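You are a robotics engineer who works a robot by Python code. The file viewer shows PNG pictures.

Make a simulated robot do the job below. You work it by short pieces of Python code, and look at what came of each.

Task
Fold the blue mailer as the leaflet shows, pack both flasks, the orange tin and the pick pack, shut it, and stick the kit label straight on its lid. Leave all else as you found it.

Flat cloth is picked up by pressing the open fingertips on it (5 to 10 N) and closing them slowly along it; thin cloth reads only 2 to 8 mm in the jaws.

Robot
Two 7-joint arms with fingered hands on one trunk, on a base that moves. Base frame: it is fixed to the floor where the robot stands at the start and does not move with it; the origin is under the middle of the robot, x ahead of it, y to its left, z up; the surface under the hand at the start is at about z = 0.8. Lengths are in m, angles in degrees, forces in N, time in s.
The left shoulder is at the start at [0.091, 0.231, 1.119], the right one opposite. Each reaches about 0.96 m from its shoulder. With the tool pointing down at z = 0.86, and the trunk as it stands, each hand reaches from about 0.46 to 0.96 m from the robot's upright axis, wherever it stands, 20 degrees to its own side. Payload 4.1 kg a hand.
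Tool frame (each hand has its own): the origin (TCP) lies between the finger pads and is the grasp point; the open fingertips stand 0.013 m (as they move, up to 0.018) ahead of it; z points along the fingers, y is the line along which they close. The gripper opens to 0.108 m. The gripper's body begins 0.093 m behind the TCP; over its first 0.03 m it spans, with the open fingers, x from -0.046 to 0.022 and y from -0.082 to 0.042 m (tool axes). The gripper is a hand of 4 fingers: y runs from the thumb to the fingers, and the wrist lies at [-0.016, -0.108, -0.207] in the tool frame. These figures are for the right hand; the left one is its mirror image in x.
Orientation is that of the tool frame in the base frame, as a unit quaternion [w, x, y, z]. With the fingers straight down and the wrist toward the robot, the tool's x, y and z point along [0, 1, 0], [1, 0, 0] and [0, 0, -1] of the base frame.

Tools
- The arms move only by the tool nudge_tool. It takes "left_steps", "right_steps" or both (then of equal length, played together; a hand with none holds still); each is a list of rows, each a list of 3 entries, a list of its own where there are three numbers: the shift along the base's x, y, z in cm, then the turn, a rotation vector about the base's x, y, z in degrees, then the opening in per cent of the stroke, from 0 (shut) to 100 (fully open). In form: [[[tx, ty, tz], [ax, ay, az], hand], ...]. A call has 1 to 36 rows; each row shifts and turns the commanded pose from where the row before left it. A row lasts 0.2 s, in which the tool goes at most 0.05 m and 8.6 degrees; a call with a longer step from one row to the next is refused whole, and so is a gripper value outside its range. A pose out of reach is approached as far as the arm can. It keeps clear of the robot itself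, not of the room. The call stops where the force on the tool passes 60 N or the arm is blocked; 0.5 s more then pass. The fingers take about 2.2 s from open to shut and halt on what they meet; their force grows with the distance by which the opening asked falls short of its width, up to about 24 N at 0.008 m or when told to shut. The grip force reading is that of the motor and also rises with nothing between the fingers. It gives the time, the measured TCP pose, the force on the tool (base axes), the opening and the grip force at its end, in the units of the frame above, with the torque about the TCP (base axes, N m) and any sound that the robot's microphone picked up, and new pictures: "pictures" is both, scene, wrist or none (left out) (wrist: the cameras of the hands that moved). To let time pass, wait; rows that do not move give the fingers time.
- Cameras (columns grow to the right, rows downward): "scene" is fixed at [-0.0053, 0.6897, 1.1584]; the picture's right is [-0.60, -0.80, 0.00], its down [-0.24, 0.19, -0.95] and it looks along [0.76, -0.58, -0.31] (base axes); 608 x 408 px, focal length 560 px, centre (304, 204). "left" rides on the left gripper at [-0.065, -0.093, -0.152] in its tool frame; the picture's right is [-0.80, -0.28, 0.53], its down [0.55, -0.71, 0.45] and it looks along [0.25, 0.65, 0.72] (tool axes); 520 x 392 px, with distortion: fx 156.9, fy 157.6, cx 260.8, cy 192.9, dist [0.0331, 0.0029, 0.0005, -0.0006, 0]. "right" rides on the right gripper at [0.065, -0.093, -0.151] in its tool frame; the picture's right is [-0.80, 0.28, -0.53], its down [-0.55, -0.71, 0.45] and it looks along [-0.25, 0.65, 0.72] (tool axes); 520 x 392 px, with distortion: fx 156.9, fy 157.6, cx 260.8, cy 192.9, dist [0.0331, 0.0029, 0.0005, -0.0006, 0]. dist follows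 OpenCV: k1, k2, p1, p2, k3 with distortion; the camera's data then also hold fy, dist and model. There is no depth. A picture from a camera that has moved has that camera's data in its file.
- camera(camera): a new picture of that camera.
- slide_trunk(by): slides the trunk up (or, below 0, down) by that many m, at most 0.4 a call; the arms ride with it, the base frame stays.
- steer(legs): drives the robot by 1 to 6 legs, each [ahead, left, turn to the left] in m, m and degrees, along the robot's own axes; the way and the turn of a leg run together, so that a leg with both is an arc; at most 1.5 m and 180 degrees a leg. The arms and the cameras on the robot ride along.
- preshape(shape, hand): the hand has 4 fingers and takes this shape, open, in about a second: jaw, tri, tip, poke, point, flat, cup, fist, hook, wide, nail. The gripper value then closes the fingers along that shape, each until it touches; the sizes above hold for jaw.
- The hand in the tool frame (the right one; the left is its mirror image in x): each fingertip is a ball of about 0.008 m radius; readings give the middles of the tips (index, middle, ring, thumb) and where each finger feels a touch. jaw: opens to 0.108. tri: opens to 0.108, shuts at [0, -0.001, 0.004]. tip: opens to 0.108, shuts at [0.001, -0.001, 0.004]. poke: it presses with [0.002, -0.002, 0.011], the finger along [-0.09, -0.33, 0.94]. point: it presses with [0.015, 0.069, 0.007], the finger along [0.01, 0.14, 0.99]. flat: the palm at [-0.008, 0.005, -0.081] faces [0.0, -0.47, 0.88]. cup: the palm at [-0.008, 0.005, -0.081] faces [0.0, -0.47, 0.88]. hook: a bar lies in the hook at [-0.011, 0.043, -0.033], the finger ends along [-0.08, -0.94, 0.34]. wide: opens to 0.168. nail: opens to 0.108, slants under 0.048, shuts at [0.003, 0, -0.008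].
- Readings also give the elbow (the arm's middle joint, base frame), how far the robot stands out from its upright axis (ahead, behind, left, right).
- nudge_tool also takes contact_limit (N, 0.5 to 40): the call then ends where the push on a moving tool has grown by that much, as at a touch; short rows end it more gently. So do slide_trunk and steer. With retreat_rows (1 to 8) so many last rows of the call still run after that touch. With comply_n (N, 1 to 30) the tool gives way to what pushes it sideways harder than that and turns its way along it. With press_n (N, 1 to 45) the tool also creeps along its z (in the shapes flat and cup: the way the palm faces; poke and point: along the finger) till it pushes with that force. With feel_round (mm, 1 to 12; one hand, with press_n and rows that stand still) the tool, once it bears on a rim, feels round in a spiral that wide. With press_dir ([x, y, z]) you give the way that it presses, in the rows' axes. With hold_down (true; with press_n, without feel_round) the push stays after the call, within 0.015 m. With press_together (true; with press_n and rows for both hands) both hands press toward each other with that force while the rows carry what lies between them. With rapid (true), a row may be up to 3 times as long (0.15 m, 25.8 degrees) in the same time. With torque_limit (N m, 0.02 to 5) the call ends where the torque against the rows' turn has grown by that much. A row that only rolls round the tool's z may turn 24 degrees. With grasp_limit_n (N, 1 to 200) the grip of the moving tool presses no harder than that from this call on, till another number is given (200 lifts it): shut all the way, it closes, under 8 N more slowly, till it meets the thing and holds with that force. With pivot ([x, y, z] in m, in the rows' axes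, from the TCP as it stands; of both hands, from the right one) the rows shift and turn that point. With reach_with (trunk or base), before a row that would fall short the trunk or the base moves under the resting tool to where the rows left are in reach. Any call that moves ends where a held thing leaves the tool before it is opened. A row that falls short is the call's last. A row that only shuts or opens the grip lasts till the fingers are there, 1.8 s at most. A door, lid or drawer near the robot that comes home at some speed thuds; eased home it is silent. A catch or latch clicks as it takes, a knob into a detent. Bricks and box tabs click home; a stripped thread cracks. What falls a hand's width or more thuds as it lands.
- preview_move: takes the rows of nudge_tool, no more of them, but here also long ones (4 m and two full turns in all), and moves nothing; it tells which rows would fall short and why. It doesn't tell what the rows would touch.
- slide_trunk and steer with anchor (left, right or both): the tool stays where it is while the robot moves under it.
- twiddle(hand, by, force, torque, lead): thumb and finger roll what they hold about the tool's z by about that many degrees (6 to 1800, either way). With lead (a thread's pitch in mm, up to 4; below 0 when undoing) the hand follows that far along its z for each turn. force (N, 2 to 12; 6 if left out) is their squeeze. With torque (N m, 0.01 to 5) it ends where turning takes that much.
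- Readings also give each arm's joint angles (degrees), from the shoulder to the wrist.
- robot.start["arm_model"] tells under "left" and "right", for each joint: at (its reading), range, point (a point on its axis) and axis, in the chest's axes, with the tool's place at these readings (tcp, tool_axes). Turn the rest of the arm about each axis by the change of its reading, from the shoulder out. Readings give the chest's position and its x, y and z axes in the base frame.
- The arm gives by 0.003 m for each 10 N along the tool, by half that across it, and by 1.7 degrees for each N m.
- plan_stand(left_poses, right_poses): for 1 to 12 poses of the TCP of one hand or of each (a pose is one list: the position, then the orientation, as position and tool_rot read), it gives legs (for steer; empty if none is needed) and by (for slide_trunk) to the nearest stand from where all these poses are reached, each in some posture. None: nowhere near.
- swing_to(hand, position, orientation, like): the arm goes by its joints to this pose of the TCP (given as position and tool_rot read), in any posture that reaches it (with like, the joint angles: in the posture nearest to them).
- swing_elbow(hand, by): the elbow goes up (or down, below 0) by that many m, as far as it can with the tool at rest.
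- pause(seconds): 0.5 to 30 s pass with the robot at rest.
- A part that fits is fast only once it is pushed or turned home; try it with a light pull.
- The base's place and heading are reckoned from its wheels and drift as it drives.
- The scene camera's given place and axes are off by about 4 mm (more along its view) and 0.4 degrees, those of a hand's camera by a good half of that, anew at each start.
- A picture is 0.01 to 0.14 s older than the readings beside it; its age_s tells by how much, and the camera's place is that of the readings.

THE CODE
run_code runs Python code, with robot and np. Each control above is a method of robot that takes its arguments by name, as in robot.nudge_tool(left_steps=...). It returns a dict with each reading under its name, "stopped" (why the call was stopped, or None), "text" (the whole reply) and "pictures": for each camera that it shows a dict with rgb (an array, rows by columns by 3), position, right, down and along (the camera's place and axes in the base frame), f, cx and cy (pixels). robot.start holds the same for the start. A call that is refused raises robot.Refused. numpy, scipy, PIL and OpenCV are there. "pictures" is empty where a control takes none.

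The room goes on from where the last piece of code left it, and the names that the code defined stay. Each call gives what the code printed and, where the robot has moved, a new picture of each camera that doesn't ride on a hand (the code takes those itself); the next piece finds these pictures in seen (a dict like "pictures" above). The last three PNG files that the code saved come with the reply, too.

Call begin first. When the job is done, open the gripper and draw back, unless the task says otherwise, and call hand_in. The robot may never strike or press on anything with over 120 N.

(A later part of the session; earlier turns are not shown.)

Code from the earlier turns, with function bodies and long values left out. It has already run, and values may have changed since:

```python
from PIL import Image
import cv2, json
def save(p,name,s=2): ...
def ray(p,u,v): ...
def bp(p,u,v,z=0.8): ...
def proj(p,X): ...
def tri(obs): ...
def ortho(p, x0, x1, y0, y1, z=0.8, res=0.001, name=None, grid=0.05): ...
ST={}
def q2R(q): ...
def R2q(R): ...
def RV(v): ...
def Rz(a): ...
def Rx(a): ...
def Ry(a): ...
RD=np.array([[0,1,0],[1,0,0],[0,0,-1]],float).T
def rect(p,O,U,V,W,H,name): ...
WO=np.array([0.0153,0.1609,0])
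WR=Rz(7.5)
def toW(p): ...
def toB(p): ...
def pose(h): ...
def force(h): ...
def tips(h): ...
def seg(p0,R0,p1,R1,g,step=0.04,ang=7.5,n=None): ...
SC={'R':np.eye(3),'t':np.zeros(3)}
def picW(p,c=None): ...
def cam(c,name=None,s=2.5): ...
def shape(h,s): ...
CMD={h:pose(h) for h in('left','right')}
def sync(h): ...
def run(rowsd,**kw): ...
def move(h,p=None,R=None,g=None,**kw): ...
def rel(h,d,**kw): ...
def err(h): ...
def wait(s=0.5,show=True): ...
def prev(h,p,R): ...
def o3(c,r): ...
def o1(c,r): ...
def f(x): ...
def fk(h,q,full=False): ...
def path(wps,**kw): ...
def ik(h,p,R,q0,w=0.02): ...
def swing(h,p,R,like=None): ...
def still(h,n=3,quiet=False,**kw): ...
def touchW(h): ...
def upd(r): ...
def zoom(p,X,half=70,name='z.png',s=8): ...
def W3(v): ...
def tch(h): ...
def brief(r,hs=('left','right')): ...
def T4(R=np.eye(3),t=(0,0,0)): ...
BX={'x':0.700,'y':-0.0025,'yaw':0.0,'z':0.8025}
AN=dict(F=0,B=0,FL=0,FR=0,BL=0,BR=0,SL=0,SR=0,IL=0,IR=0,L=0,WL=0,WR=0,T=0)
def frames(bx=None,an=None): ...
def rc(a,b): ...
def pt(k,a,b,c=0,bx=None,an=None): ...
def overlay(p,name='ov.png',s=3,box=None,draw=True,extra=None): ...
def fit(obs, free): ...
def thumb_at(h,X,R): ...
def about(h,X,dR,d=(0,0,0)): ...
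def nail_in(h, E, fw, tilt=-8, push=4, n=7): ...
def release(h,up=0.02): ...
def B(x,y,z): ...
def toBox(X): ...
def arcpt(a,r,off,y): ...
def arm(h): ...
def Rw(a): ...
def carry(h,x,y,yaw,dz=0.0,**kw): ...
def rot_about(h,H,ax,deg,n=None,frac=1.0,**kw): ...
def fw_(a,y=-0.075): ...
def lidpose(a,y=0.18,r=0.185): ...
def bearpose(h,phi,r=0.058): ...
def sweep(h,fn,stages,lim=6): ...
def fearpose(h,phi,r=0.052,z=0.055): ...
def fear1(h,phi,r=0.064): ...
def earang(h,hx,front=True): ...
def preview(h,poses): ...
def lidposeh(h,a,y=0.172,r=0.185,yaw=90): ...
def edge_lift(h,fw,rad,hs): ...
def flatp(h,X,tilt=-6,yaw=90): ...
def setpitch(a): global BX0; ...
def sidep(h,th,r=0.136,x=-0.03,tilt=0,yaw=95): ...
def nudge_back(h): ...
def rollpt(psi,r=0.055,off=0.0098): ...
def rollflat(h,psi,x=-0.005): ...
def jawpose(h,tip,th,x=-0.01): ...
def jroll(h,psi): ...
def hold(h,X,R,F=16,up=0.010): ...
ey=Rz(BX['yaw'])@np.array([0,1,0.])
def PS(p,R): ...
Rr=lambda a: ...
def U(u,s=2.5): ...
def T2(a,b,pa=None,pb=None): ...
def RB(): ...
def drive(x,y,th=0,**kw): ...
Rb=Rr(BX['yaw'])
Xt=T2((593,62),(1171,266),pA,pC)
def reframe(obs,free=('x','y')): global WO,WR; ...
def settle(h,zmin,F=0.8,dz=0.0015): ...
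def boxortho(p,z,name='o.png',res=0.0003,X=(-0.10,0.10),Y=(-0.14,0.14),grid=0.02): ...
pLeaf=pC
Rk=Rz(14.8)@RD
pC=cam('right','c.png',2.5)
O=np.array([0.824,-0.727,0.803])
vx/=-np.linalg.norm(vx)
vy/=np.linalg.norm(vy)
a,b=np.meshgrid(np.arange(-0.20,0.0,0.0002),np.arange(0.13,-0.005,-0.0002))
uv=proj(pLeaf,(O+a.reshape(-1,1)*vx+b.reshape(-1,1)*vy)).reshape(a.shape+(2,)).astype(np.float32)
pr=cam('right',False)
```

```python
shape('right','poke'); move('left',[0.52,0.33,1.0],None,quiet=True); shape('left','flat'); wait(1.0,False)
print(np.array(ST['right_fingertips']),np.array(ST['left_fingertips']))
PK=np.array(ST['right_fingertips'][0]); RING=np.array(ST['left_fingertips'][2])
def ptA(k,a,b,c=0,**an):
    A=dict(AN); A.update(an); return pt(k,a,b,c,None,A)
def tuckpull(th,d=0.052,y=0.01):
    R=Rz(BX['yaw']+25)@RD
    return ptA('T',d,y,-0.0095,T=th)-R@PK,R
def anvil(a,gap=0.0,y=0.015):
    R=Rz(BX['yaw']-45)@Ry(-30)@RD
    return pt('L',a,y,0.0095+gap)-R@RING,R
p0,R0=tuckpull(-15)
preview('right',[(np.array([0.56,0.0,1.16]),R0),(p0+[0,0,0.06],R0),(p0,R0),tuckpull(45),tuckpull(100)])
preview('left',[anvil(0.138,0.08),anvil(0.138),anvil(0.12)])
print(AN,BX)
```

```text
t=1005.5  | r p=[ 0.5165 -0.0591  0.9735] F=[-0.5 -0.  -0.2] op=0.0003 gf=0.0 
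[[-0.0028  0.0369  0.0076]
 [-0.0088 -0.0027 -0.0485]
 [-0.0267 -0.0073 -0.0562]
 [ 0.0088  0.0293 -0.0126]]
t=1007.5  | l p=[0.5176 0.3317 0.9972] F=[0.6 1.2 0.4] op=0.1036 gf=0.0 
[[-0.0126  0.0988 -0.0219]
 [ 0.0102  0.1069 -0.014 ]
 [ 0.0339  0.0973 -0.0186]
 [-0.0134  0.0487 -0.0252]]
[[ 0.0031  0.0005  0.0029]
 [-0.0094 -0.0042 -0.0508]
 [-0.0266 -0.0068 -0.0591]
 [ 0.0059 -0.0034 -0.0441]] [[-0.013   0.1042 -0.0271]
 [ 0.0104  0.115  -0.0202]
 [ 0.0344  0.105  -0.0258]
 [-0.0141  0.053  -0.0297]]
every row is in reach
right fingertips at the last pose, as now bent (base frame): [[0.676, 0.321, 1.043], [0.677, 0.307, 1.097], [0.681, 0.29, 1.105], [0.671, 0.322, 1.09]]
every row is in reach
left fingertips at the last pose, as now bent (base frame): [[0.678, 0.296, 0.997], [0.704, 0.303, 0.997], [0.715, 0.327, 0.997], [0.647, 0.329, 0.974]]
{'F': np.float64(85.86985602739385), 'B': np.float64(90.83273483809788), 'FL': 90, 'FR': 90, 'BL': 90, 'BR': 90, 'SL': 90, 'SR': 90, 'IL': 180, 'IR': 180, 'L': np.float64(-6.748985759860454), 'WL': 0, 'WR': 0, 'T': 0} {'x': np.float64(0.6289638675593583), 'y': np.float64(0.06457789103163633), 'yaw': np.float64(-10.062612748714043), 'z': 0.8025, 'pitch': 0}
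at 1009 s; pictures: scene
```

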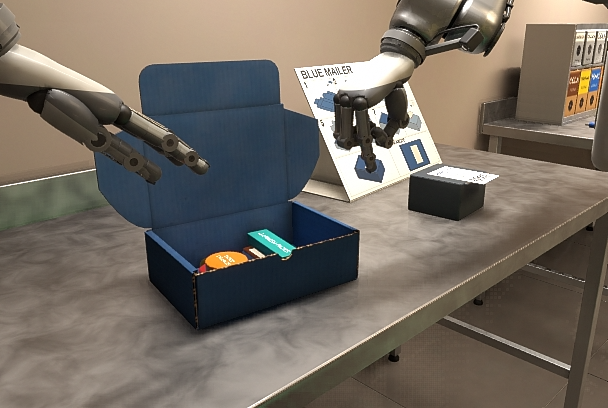

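```python
path({'right':[(np.array([0.56,0.0,1.15]),R0),(np.r_[p0[:2],1.15],R0)]})
move('right',p0,R0,contact_limit=2)
print(ST['right_joint angles'],toW(ST['right_elbow']))
p,R=anvil(0.138,0.07); move('left',p+ey*0.03,R)
move('left',*anvil(0.138,0.004),contact_limit=2)
print(ST['left_joint angles'],toW(ST['left_elbow']))
ps=cam('scene',False); Vs=overlay(ps,'s.png',3,(0,0,420,360),extra=np.r_[tips('right')[:1],tips('left')[2:3]])
pl=cam('left',False); overlay(pl,'l.png',2.5)
pr=cam('right',False); overlay(pr,'r.png',2.5)
```

```text
t=1011.8  | r p=[0.7552 0.0471 1.1519] F=[0.2 0.4 1.1] op=0.0003 gf=0.0 
t=1015.0  | r p=[0.751  0.0461 1.0852] F=[-0.2 -0.2  0.5] op=0.0003 gf=0.1 
[104.0, 28.6, -93.1, 98.7, 64.9, -63.5, 87.9] [ 0.5463 -0.3193  1.3607]
t=1017.5  | l p=[0.5786 0.15   0.9461] F=[ 0.7 -0.9  0. ] op=0.0000 gf=0.1 
t=1021.5  | l p=[0.6375 0.1101 0.9392] F=[-0.7 -0.4 -0.2] op=0.0000 gf=0.0 
[75.5, 79.2, -100.9, 128.1, 136.2, 12.7, -54.7] [0.3741 0.4869 1.2849]
at 1022 s; pictures: scene, s.png, l.png, r.png
```

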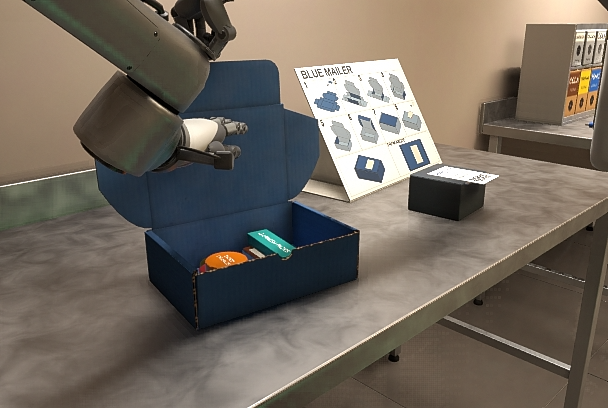

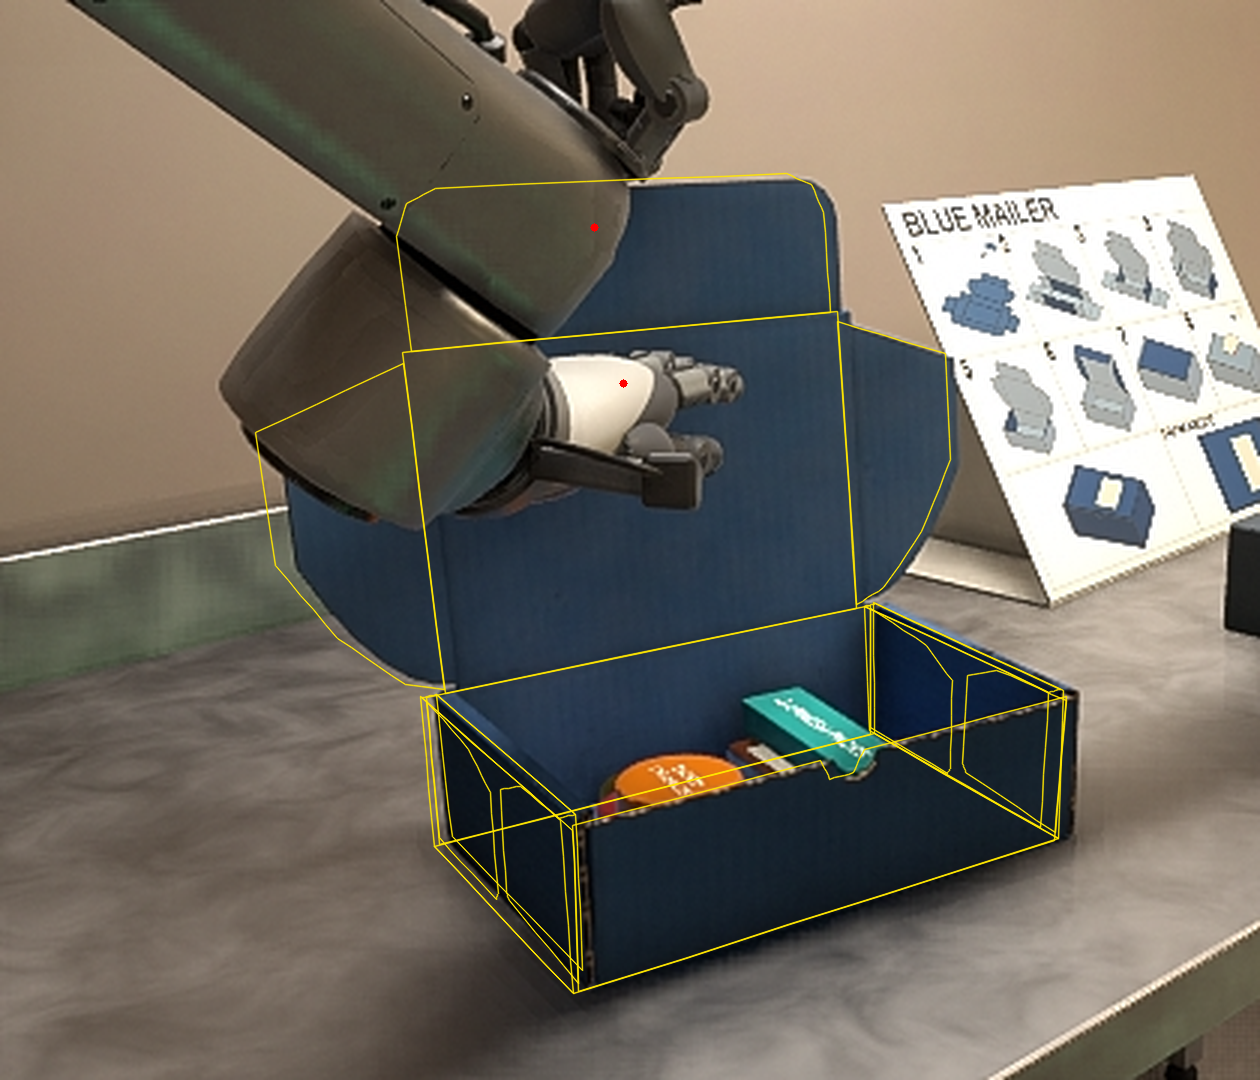

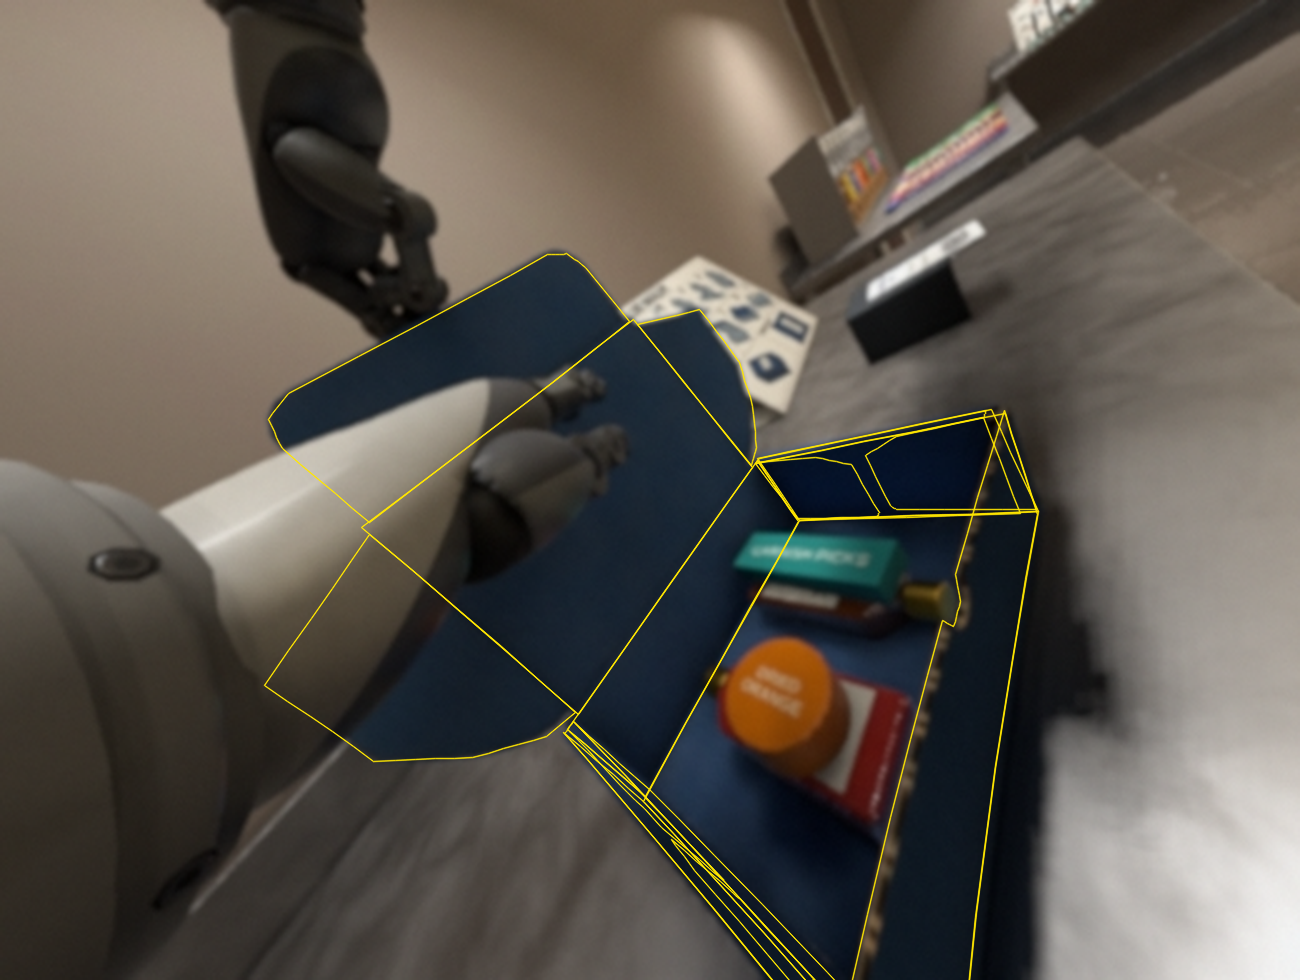

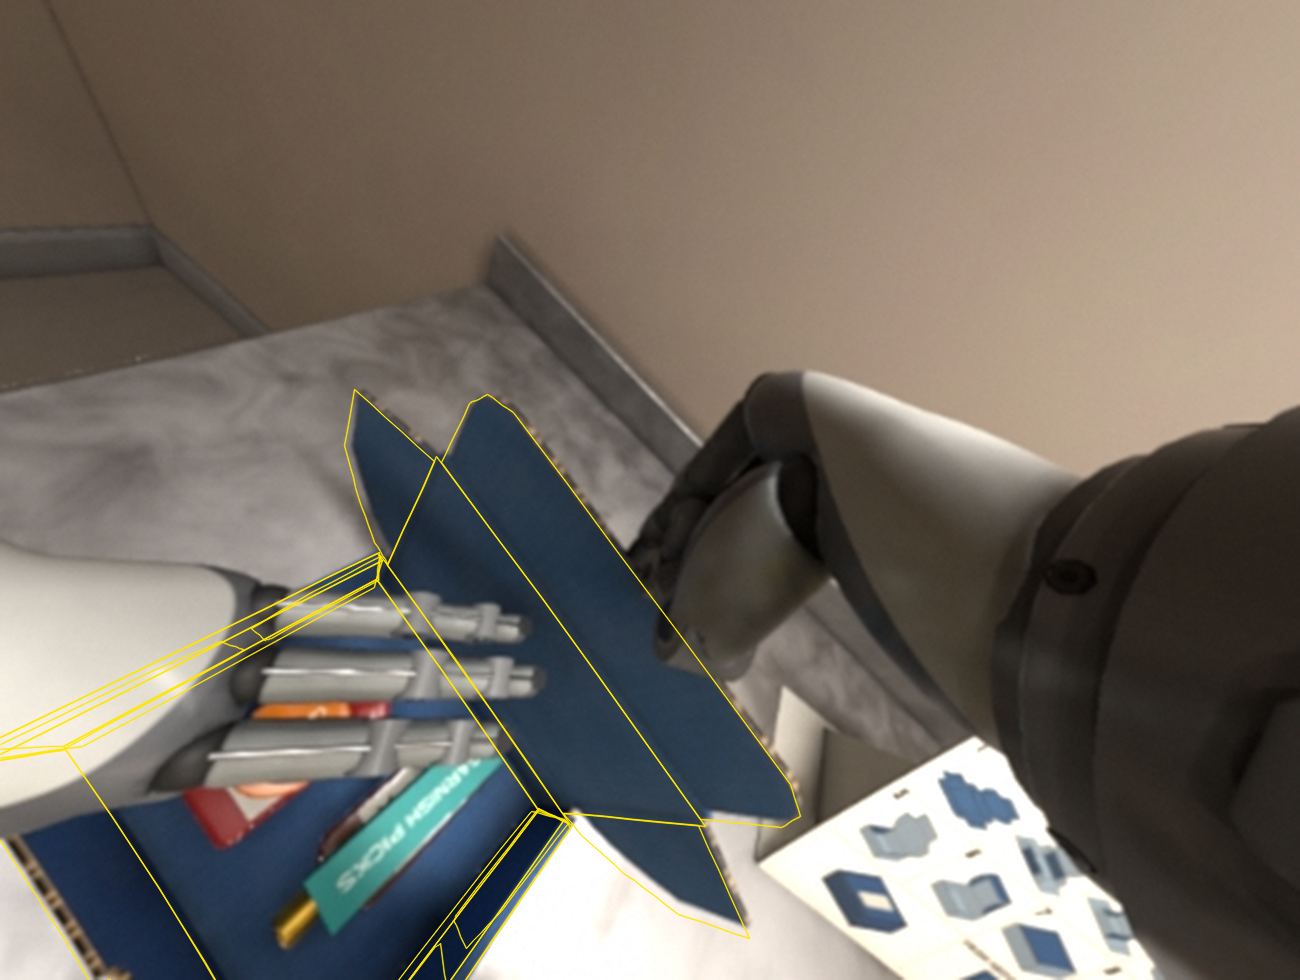

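```python
WO0=WO-WR@np.array([0.0019,0.0074,0]); WR0=WR.copy(); print(WO0)
def picW(p,c=None):
    q=dict(p); O,R=(WO0,WR0) if c=='scene' else (WO,WR)
    q['position']=R.T@(np.array(p['position'])-O)
    for k in('right','down','along'): q[k]=R.T@p[k]
    if c=='scene':
        q['position']=q['position']+SC['t']
        for k in('right','down','along'): q[k]=SC['R']@q[k]
    return q
move('left',*anvil(0.140,0.0))
for aa in ((-5,5,15),(25,35),(45,55,62)):
    r=path({'right':[tuckpull(a) for a in aa]},quiet=True); brief(r)
    if np.linalg.norm(force('right'))>8: break
AN['T']=60
ps=cam('scene',False); Vs=overlay(ps,'s.png',3,(0,0,420,360))
pl=cam('left',False); overlay(pl,'l.png',2.5)
```

```text
[0.0153 0.1609 0.    ]
t=1022.0  | l p=[0.6404 0.1068 0.9418] F=[ 0.7 -0.5  0.4] op=0.0000 gf=0.1 
t=1023.1  | l p=[0.6413 0.1092 0.9418] F=[-1.8  0.6  0.8] op=0.0000 gf=0.0 tch=[None, None, [0.7228, 0.0609, 1.0199], None] | r p=[0.7272 0.0516 1.0934] F=[ 0.5 -0.5 -0.4] op=0.0003 gf=0.1 tch=[[0.7242, 0.0559, 1.0884], None, None, None] 
t=1024.0  | l p=[0.6388 0.1089 0.941 ] F=[-4.8  0.9  0.8] op=0.0000 gf=0.0 tch=[None, None, [0.7174, 0.0603, 1.0192], None] | r p=[0.7104 0.0549 1.0917] F=[ 3.5 -0.2 -0.3] op=0.0003 gf=0.0 tch=[[0.7061, 0.059, 1.0871], None, None, None] 
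t=1025.1  | l p=[0.6391 0.1083 0.94  ] F=[-6.8  1.6 -1.5] op=0.0000 gf=0.1 tch=[None, None, [0.7198, 0.0597, 1.0186], None] | r p=[0.6888 0.0599 1.0792] F=[ 5.1 -0.5  3.3] op=0.0003 gf=0.1 tch=[[0.6849, 0.0635, 1.0722], None, None, None]
at 1025 s; pictures: scene, s.png, l.png
```

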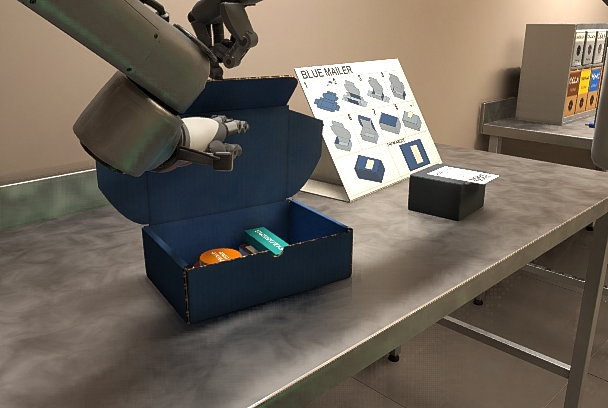

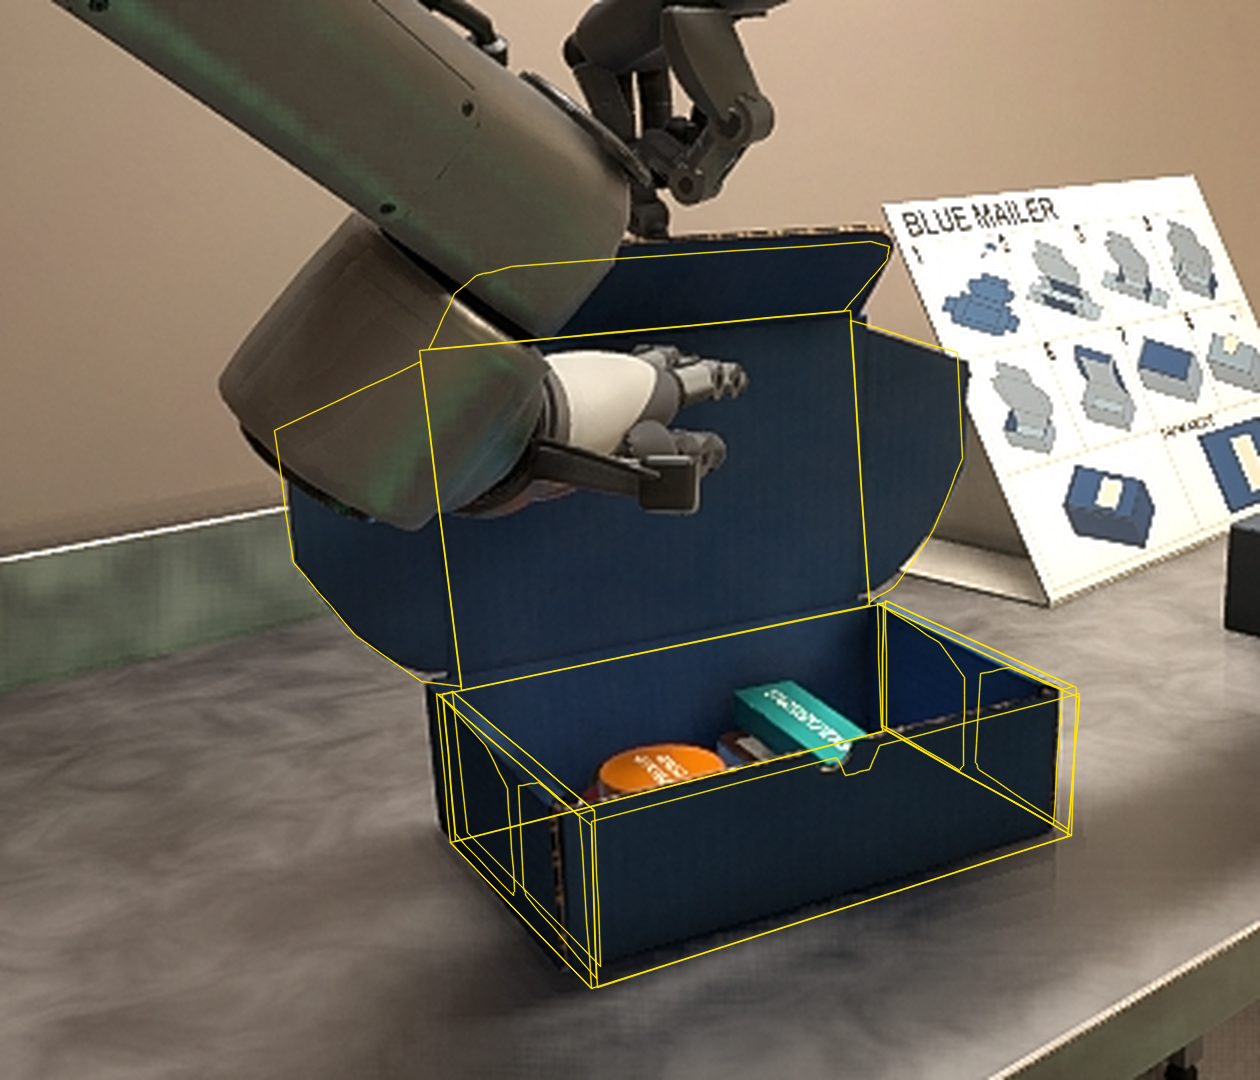

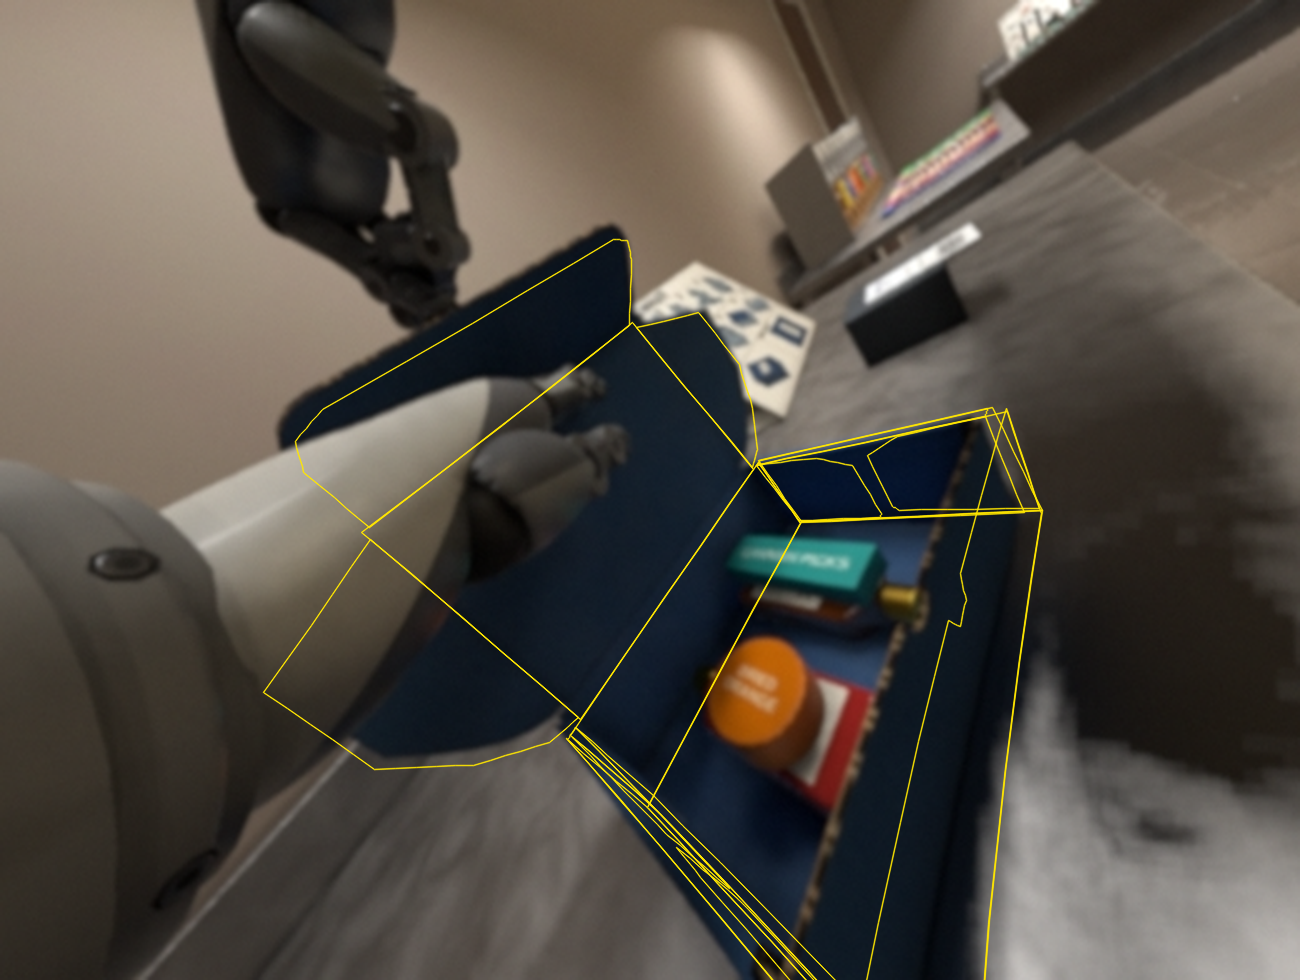

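```python
fit([(Vs,'base',-0.081,0.1255,563,965),(Vs,'base',-0.081,-0.1255,1053,827),(Vs,'F',0.076,-0.123,560,805),(Vs,'F',0.076,0.123,1058,692),(Vs,'SL',0.0765,-0.081,426,684),(Vs,'L',0.158,-0.114,866,318),(Vs,'WR',0.067,0.13,968,364),(Vs,'T',0.068,-0.095,897,229)],['x','y','yaw','L','T'])
ex=Rz(BX['yaw'])@np.array([1,0,0.]); ey=Rz(BX['yaw'])@np.array([0,1,0.])
print(np.linalg.inv(frames()['L'])@np.r_[tips('left')[2],1],np.linalg.inv(frames()['T'])@np.r_[tips('right')[0],1])
```

```text
{'x': 645.0, 'y': 63.2, 'yaw': -11.7, 'L': 4.8, 'T': 41.3} res [ 0.1  2.  -1.2  0.3  0.8  0.4 -0.6 -1.6 -0.5 -1.   1.5 -1.1  2.1 -2.5 -2.1  1. ]
[0.1372 0.0142 0.0013 1.    ] [ 0.0431  0.0072 -0.0149  1.    ]
at 1025 s; pictures: none, as the robot has not moved
```

```python
AN['L']=1.2
print(np.linalg.inv(frames()['L'])@np.r_[tips('left')[2],1])
pa,Ra=CMD['left']
for aa,dz in (((58,68),0.0),((76,84),0.006),((92,99),0.014)):
    r=path({'right':[tuckpull(a,0.054) for a in aa],'left':[(pa-[0,0,dz],Ra)]*len(aa)})
    if np.linalg.norm(force('right'))>9: break
AN['T']=95
ps=cam('scene',False); Vs=overlay(ps,'s.png',3,(0,0,420,360))
pl=cam('left',False); overlay(pl,'l.png',2.5)
```

```text
[0.1368 0.0142 0.01   1.    ]
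t=1026.0  | r p=[0.6746 0.0635 1.0712] F=[4.4 0.1 3.6] op=0.0003 gf=0.3 tch=[[0.6747, 0.0684, 1.0611], None, None, None] | l p=[0.6374 0.1084 0.9405] F=[-6.5  0.4 -2.9] op=0.0000 gf=0.1 tch=[None, None, [0.7189, 0.0616, 1.0171], None] 
t=1026.9  | r p=[0.669  0.065  1.0577] F=[ 2.8 -0.3  4.3] op=0.0003 gf=0.0 tch=[[0.6698, 0.0713, 1.0472], None, None, None] | l p=[0.6393 0.1084 0.9339] F=[-2.8  0.4 -0.6] op=0.0000 gf=0.1 tch=[None, None, [0.7205, 0.0606, 1.0156], None] 
t=1027.8  | r p=[0.6649 0.065  1.0427] F=[-0.9 -0.8  4. ] op=0.0003 gf=0.1 tch=[[0.6643, 0.0709, 1.0313], None, None, None] | l p=[0.6407 0.1083 0.9276] F=[-1.8  0.2  0.1] op=0.0000 gf=0.0 tch=[None, None, [0.7243, 0.0621, 1.0074], None]
at 1028 s; pictures: scene, s.png, l.png
```

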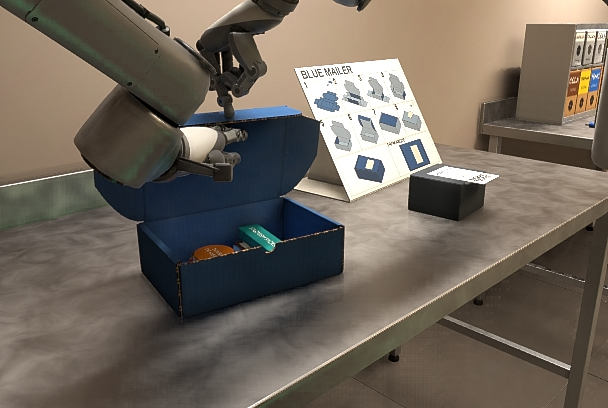

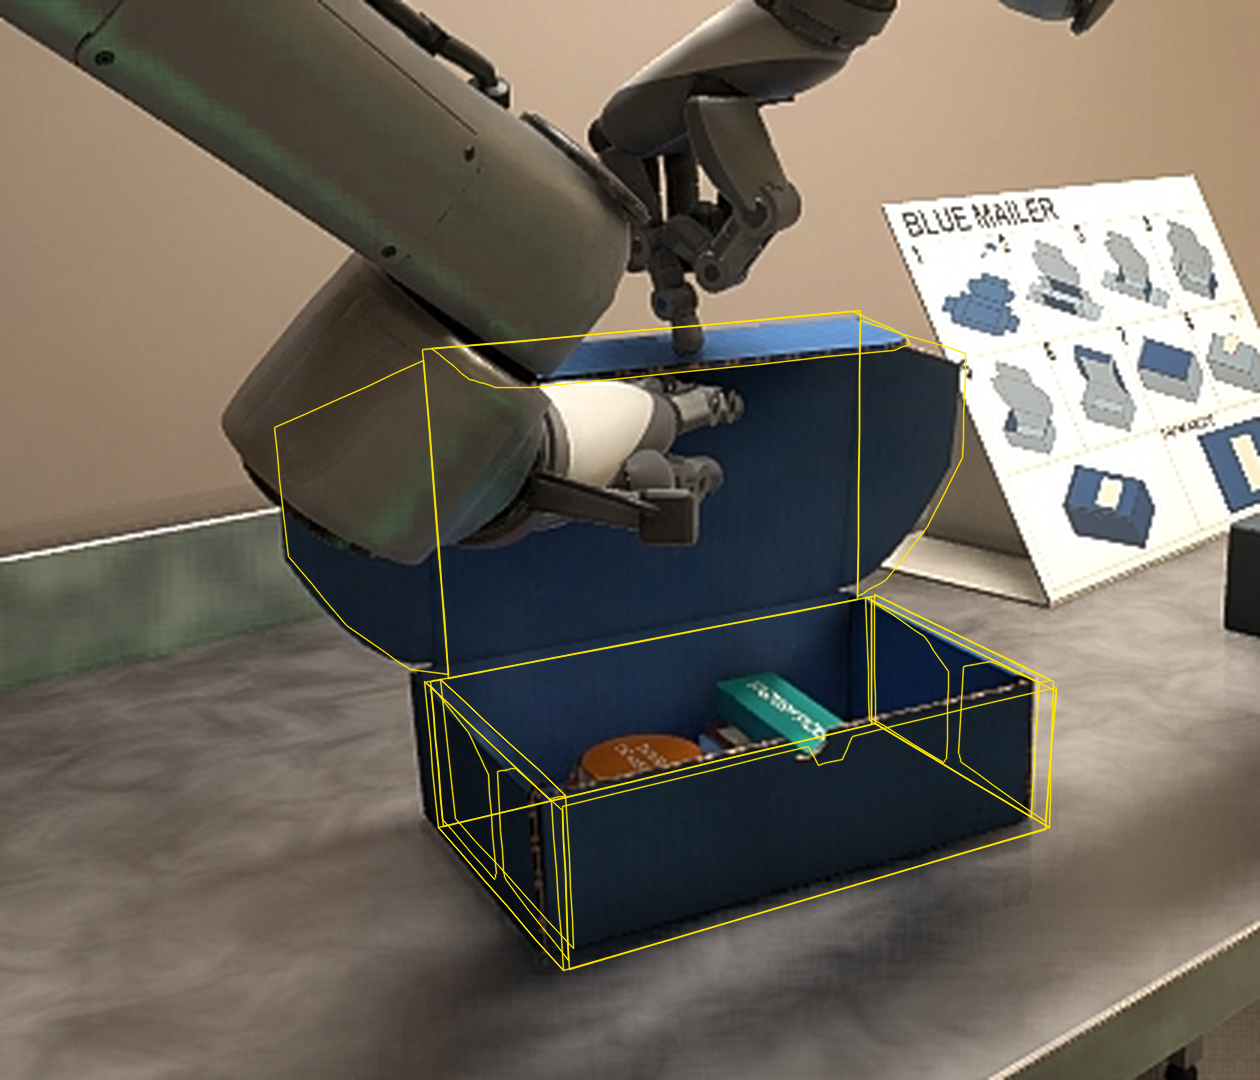

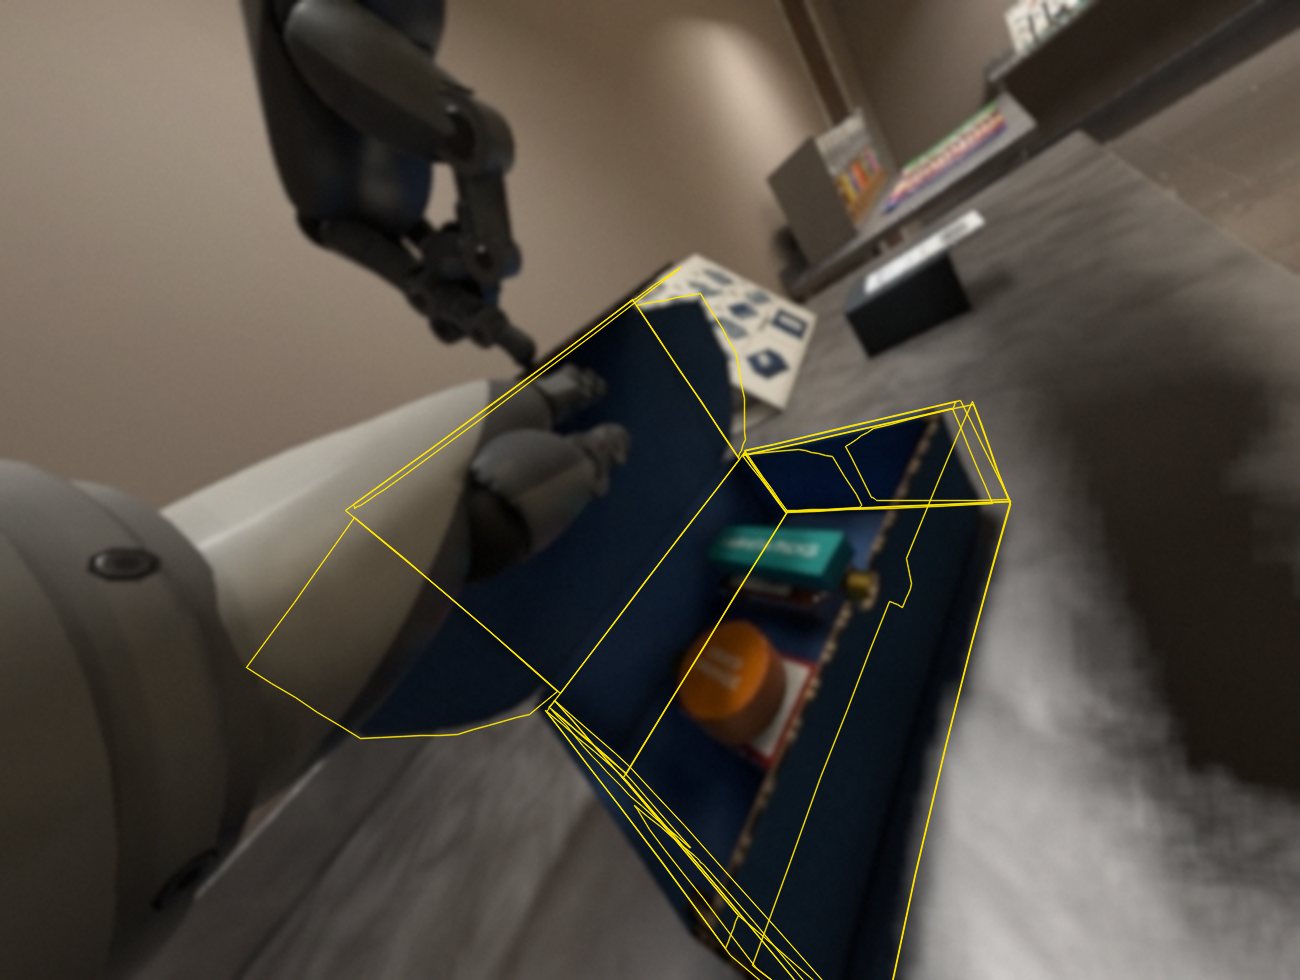

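```python
fit([(Vs,'base',-0.081,0.1255,539,948),(Vs,'base',-0.081,-0.1255,1028,820),(Vs,'F',0.076,-0.123,536,794),(Vs,'F',0.076,0.123,1032,680),(Vs,'SL',0.0765,-0.081,411,673),(Vs,'base',0.081,0.1255,424,817)],['x','y','yaw'])
ex=Rz(BX['yaw'])@np.array([1,0,0.]); ey=Rz(BX['yaw'])@np.array([0,1,0.])
def lid_from_touch(X,c):
    from scipy.optimize import brentq
    def f(l):
        A=dict(AN);A['L']=l; return (np.linalg.inv(frames(None,A)['L'])@np.r_[X,1])[2]-c
    return brentq(f,AN['L']-25,AN['L']+25)
AN['L']=lid_from_touch(tips('left')[2],0.0095); print(AN['L'])
X=np.linalg.inv(frames()['L'])@np.r_[tips('right')[0],1]; r_=np.hypot(X[0]-0.158,X[2]); th=np.degrees(np.arctan2(X[2],X[0]-0.158)+np.arcsin(0.0095/r_)); print(th,r_)
for aa,dz in (((th+8,),0.022),((th+16,),0.029)):
    r=path({'right':[tuckpull(a,0.055) for a in aa],'left':[(pa-[0,0,dz]-ex*dz*0.12,Ra)]*len(aa)})
ps=cam('scene',False); AN['T']=th+14; Vs=overlay(ps,'s.png',3,(0,0,420,360))
```

```text
{'x': 661.3, 'y': 62.0, 'yaw': -12.6} res [-0.   2.1 -0.6 -0.2  0.2 -0.6  0.  -0.  -0.  -0.9  0.4 -0.8]
7.554756704656314
85.10973732634098 0.05789393838081944
t=1028.5  | r p=[0.6639 0.067  1.0399] F=[ 0.2 -1.   4.1] op=0.0003 gf=0.0 tch=[[0.6635, 0.073, 1.0297], None, None, None] | l p=[0.6388 0.1102 0.9212] F=[ 0.9 -0.2  0.3] op=0.0000 gf=0.0 
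t=1029.2  | r p=[0.6641 0.0672 1.0306] F=[-0.8 -0.8  5.1] op=0.0003 gf=0.0 tch=[[0.6648, 0.0733, 1.0193], None, None, None] | l p=[0.6372 0.1092 0.9129] F=[ 0.3  0.7 -0.6] op=0.0000 gf=0.0
at 1029 s; pictures: scene, s.png
```

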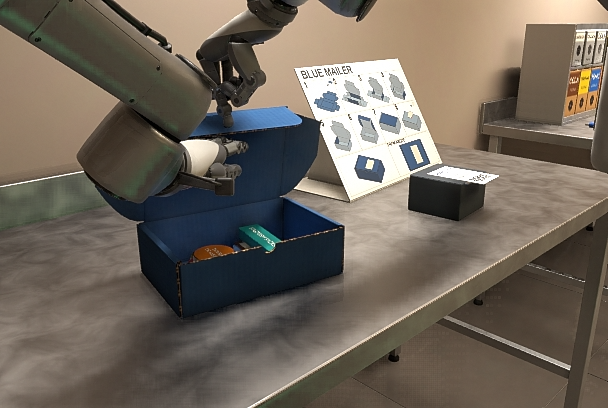

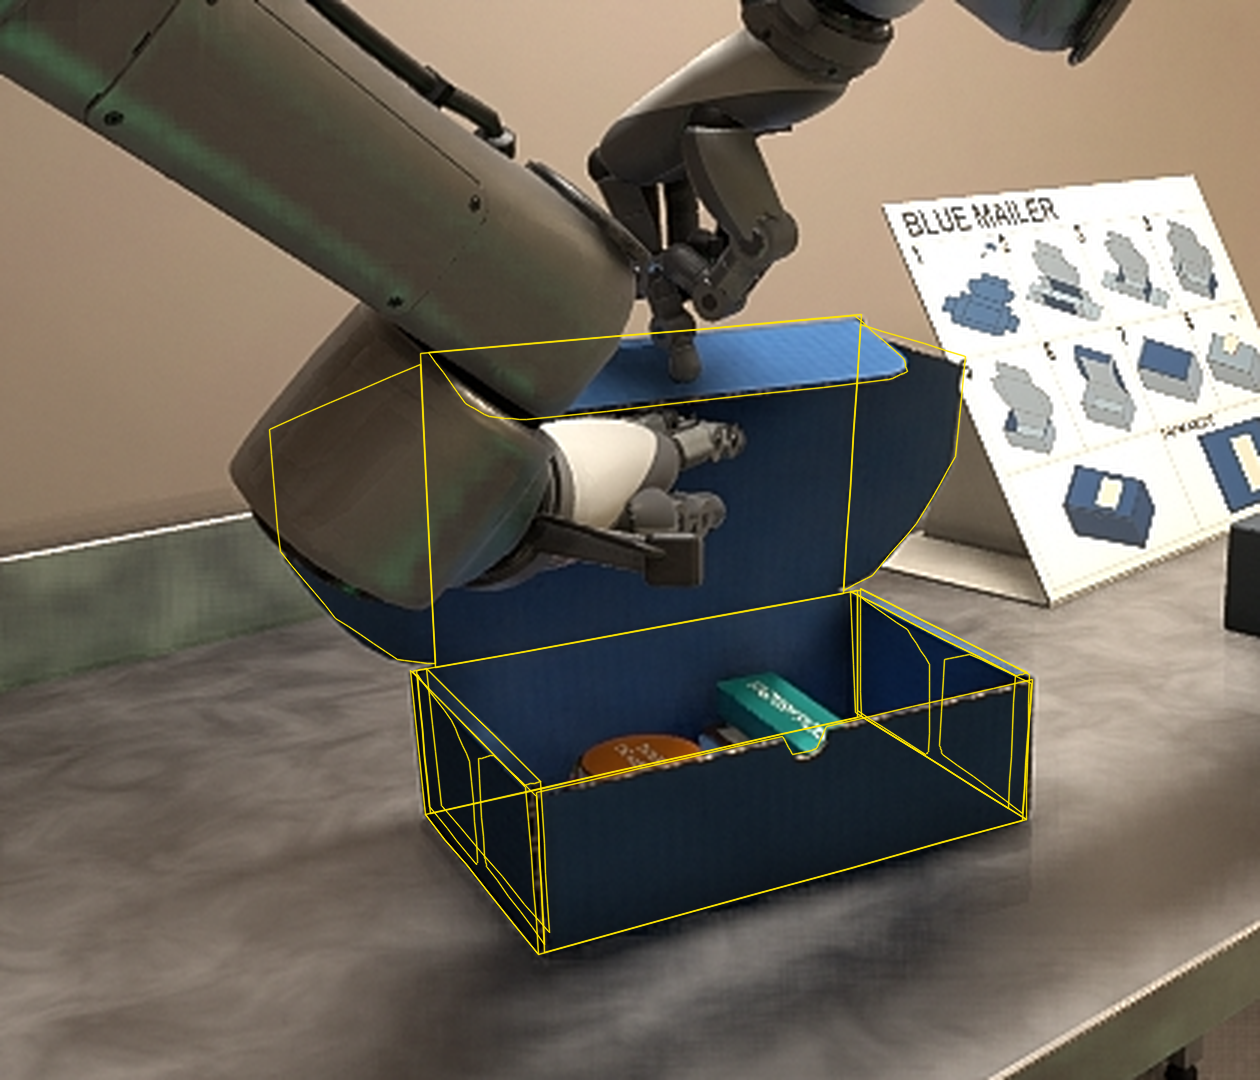

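```python
path({'right':[tuckpull(a,0.055) for a in (92,80,66,52,40)]})
rel('right',[-0.01,0,0.04],quiet=True)
rel('left',-ex*0.07+ey*0.05,quiet=True)
path({'left':[(B(-0.16,0.25,0.17),None)],'right':[(B(-0.10,-0.13,0.33),None)]})
ps=cam('scene',False); Vs=overlay(ps,'s.png',3,(0,0,420,360),draw=False)
pl=cam('left',False); Vl=overlay(pl,'l.png',2.5,draw=False)
pr=cam('right',False); Vr=overlay(pr,'r.png',2.5,draw=False)
```

```text
t=1031.7  | r p=[0.6858 0.0626 1.0808] F=[ 0.6 -0.7 -0.2] op=0.0003 gf=0.1 
t=1035.8  | l p=[0.5604 0.3385 0.9669] F=[ 0.   0.3 -0.5] op=0.0000 gf=0.0 | r p=[ 0.5362 -0.044   1.1311] F=[ 0.8  0.6 -0.2] op=0.0003 gf=0.0
at 1036 s; pictures: scene, s.png, l.png, r.png
```

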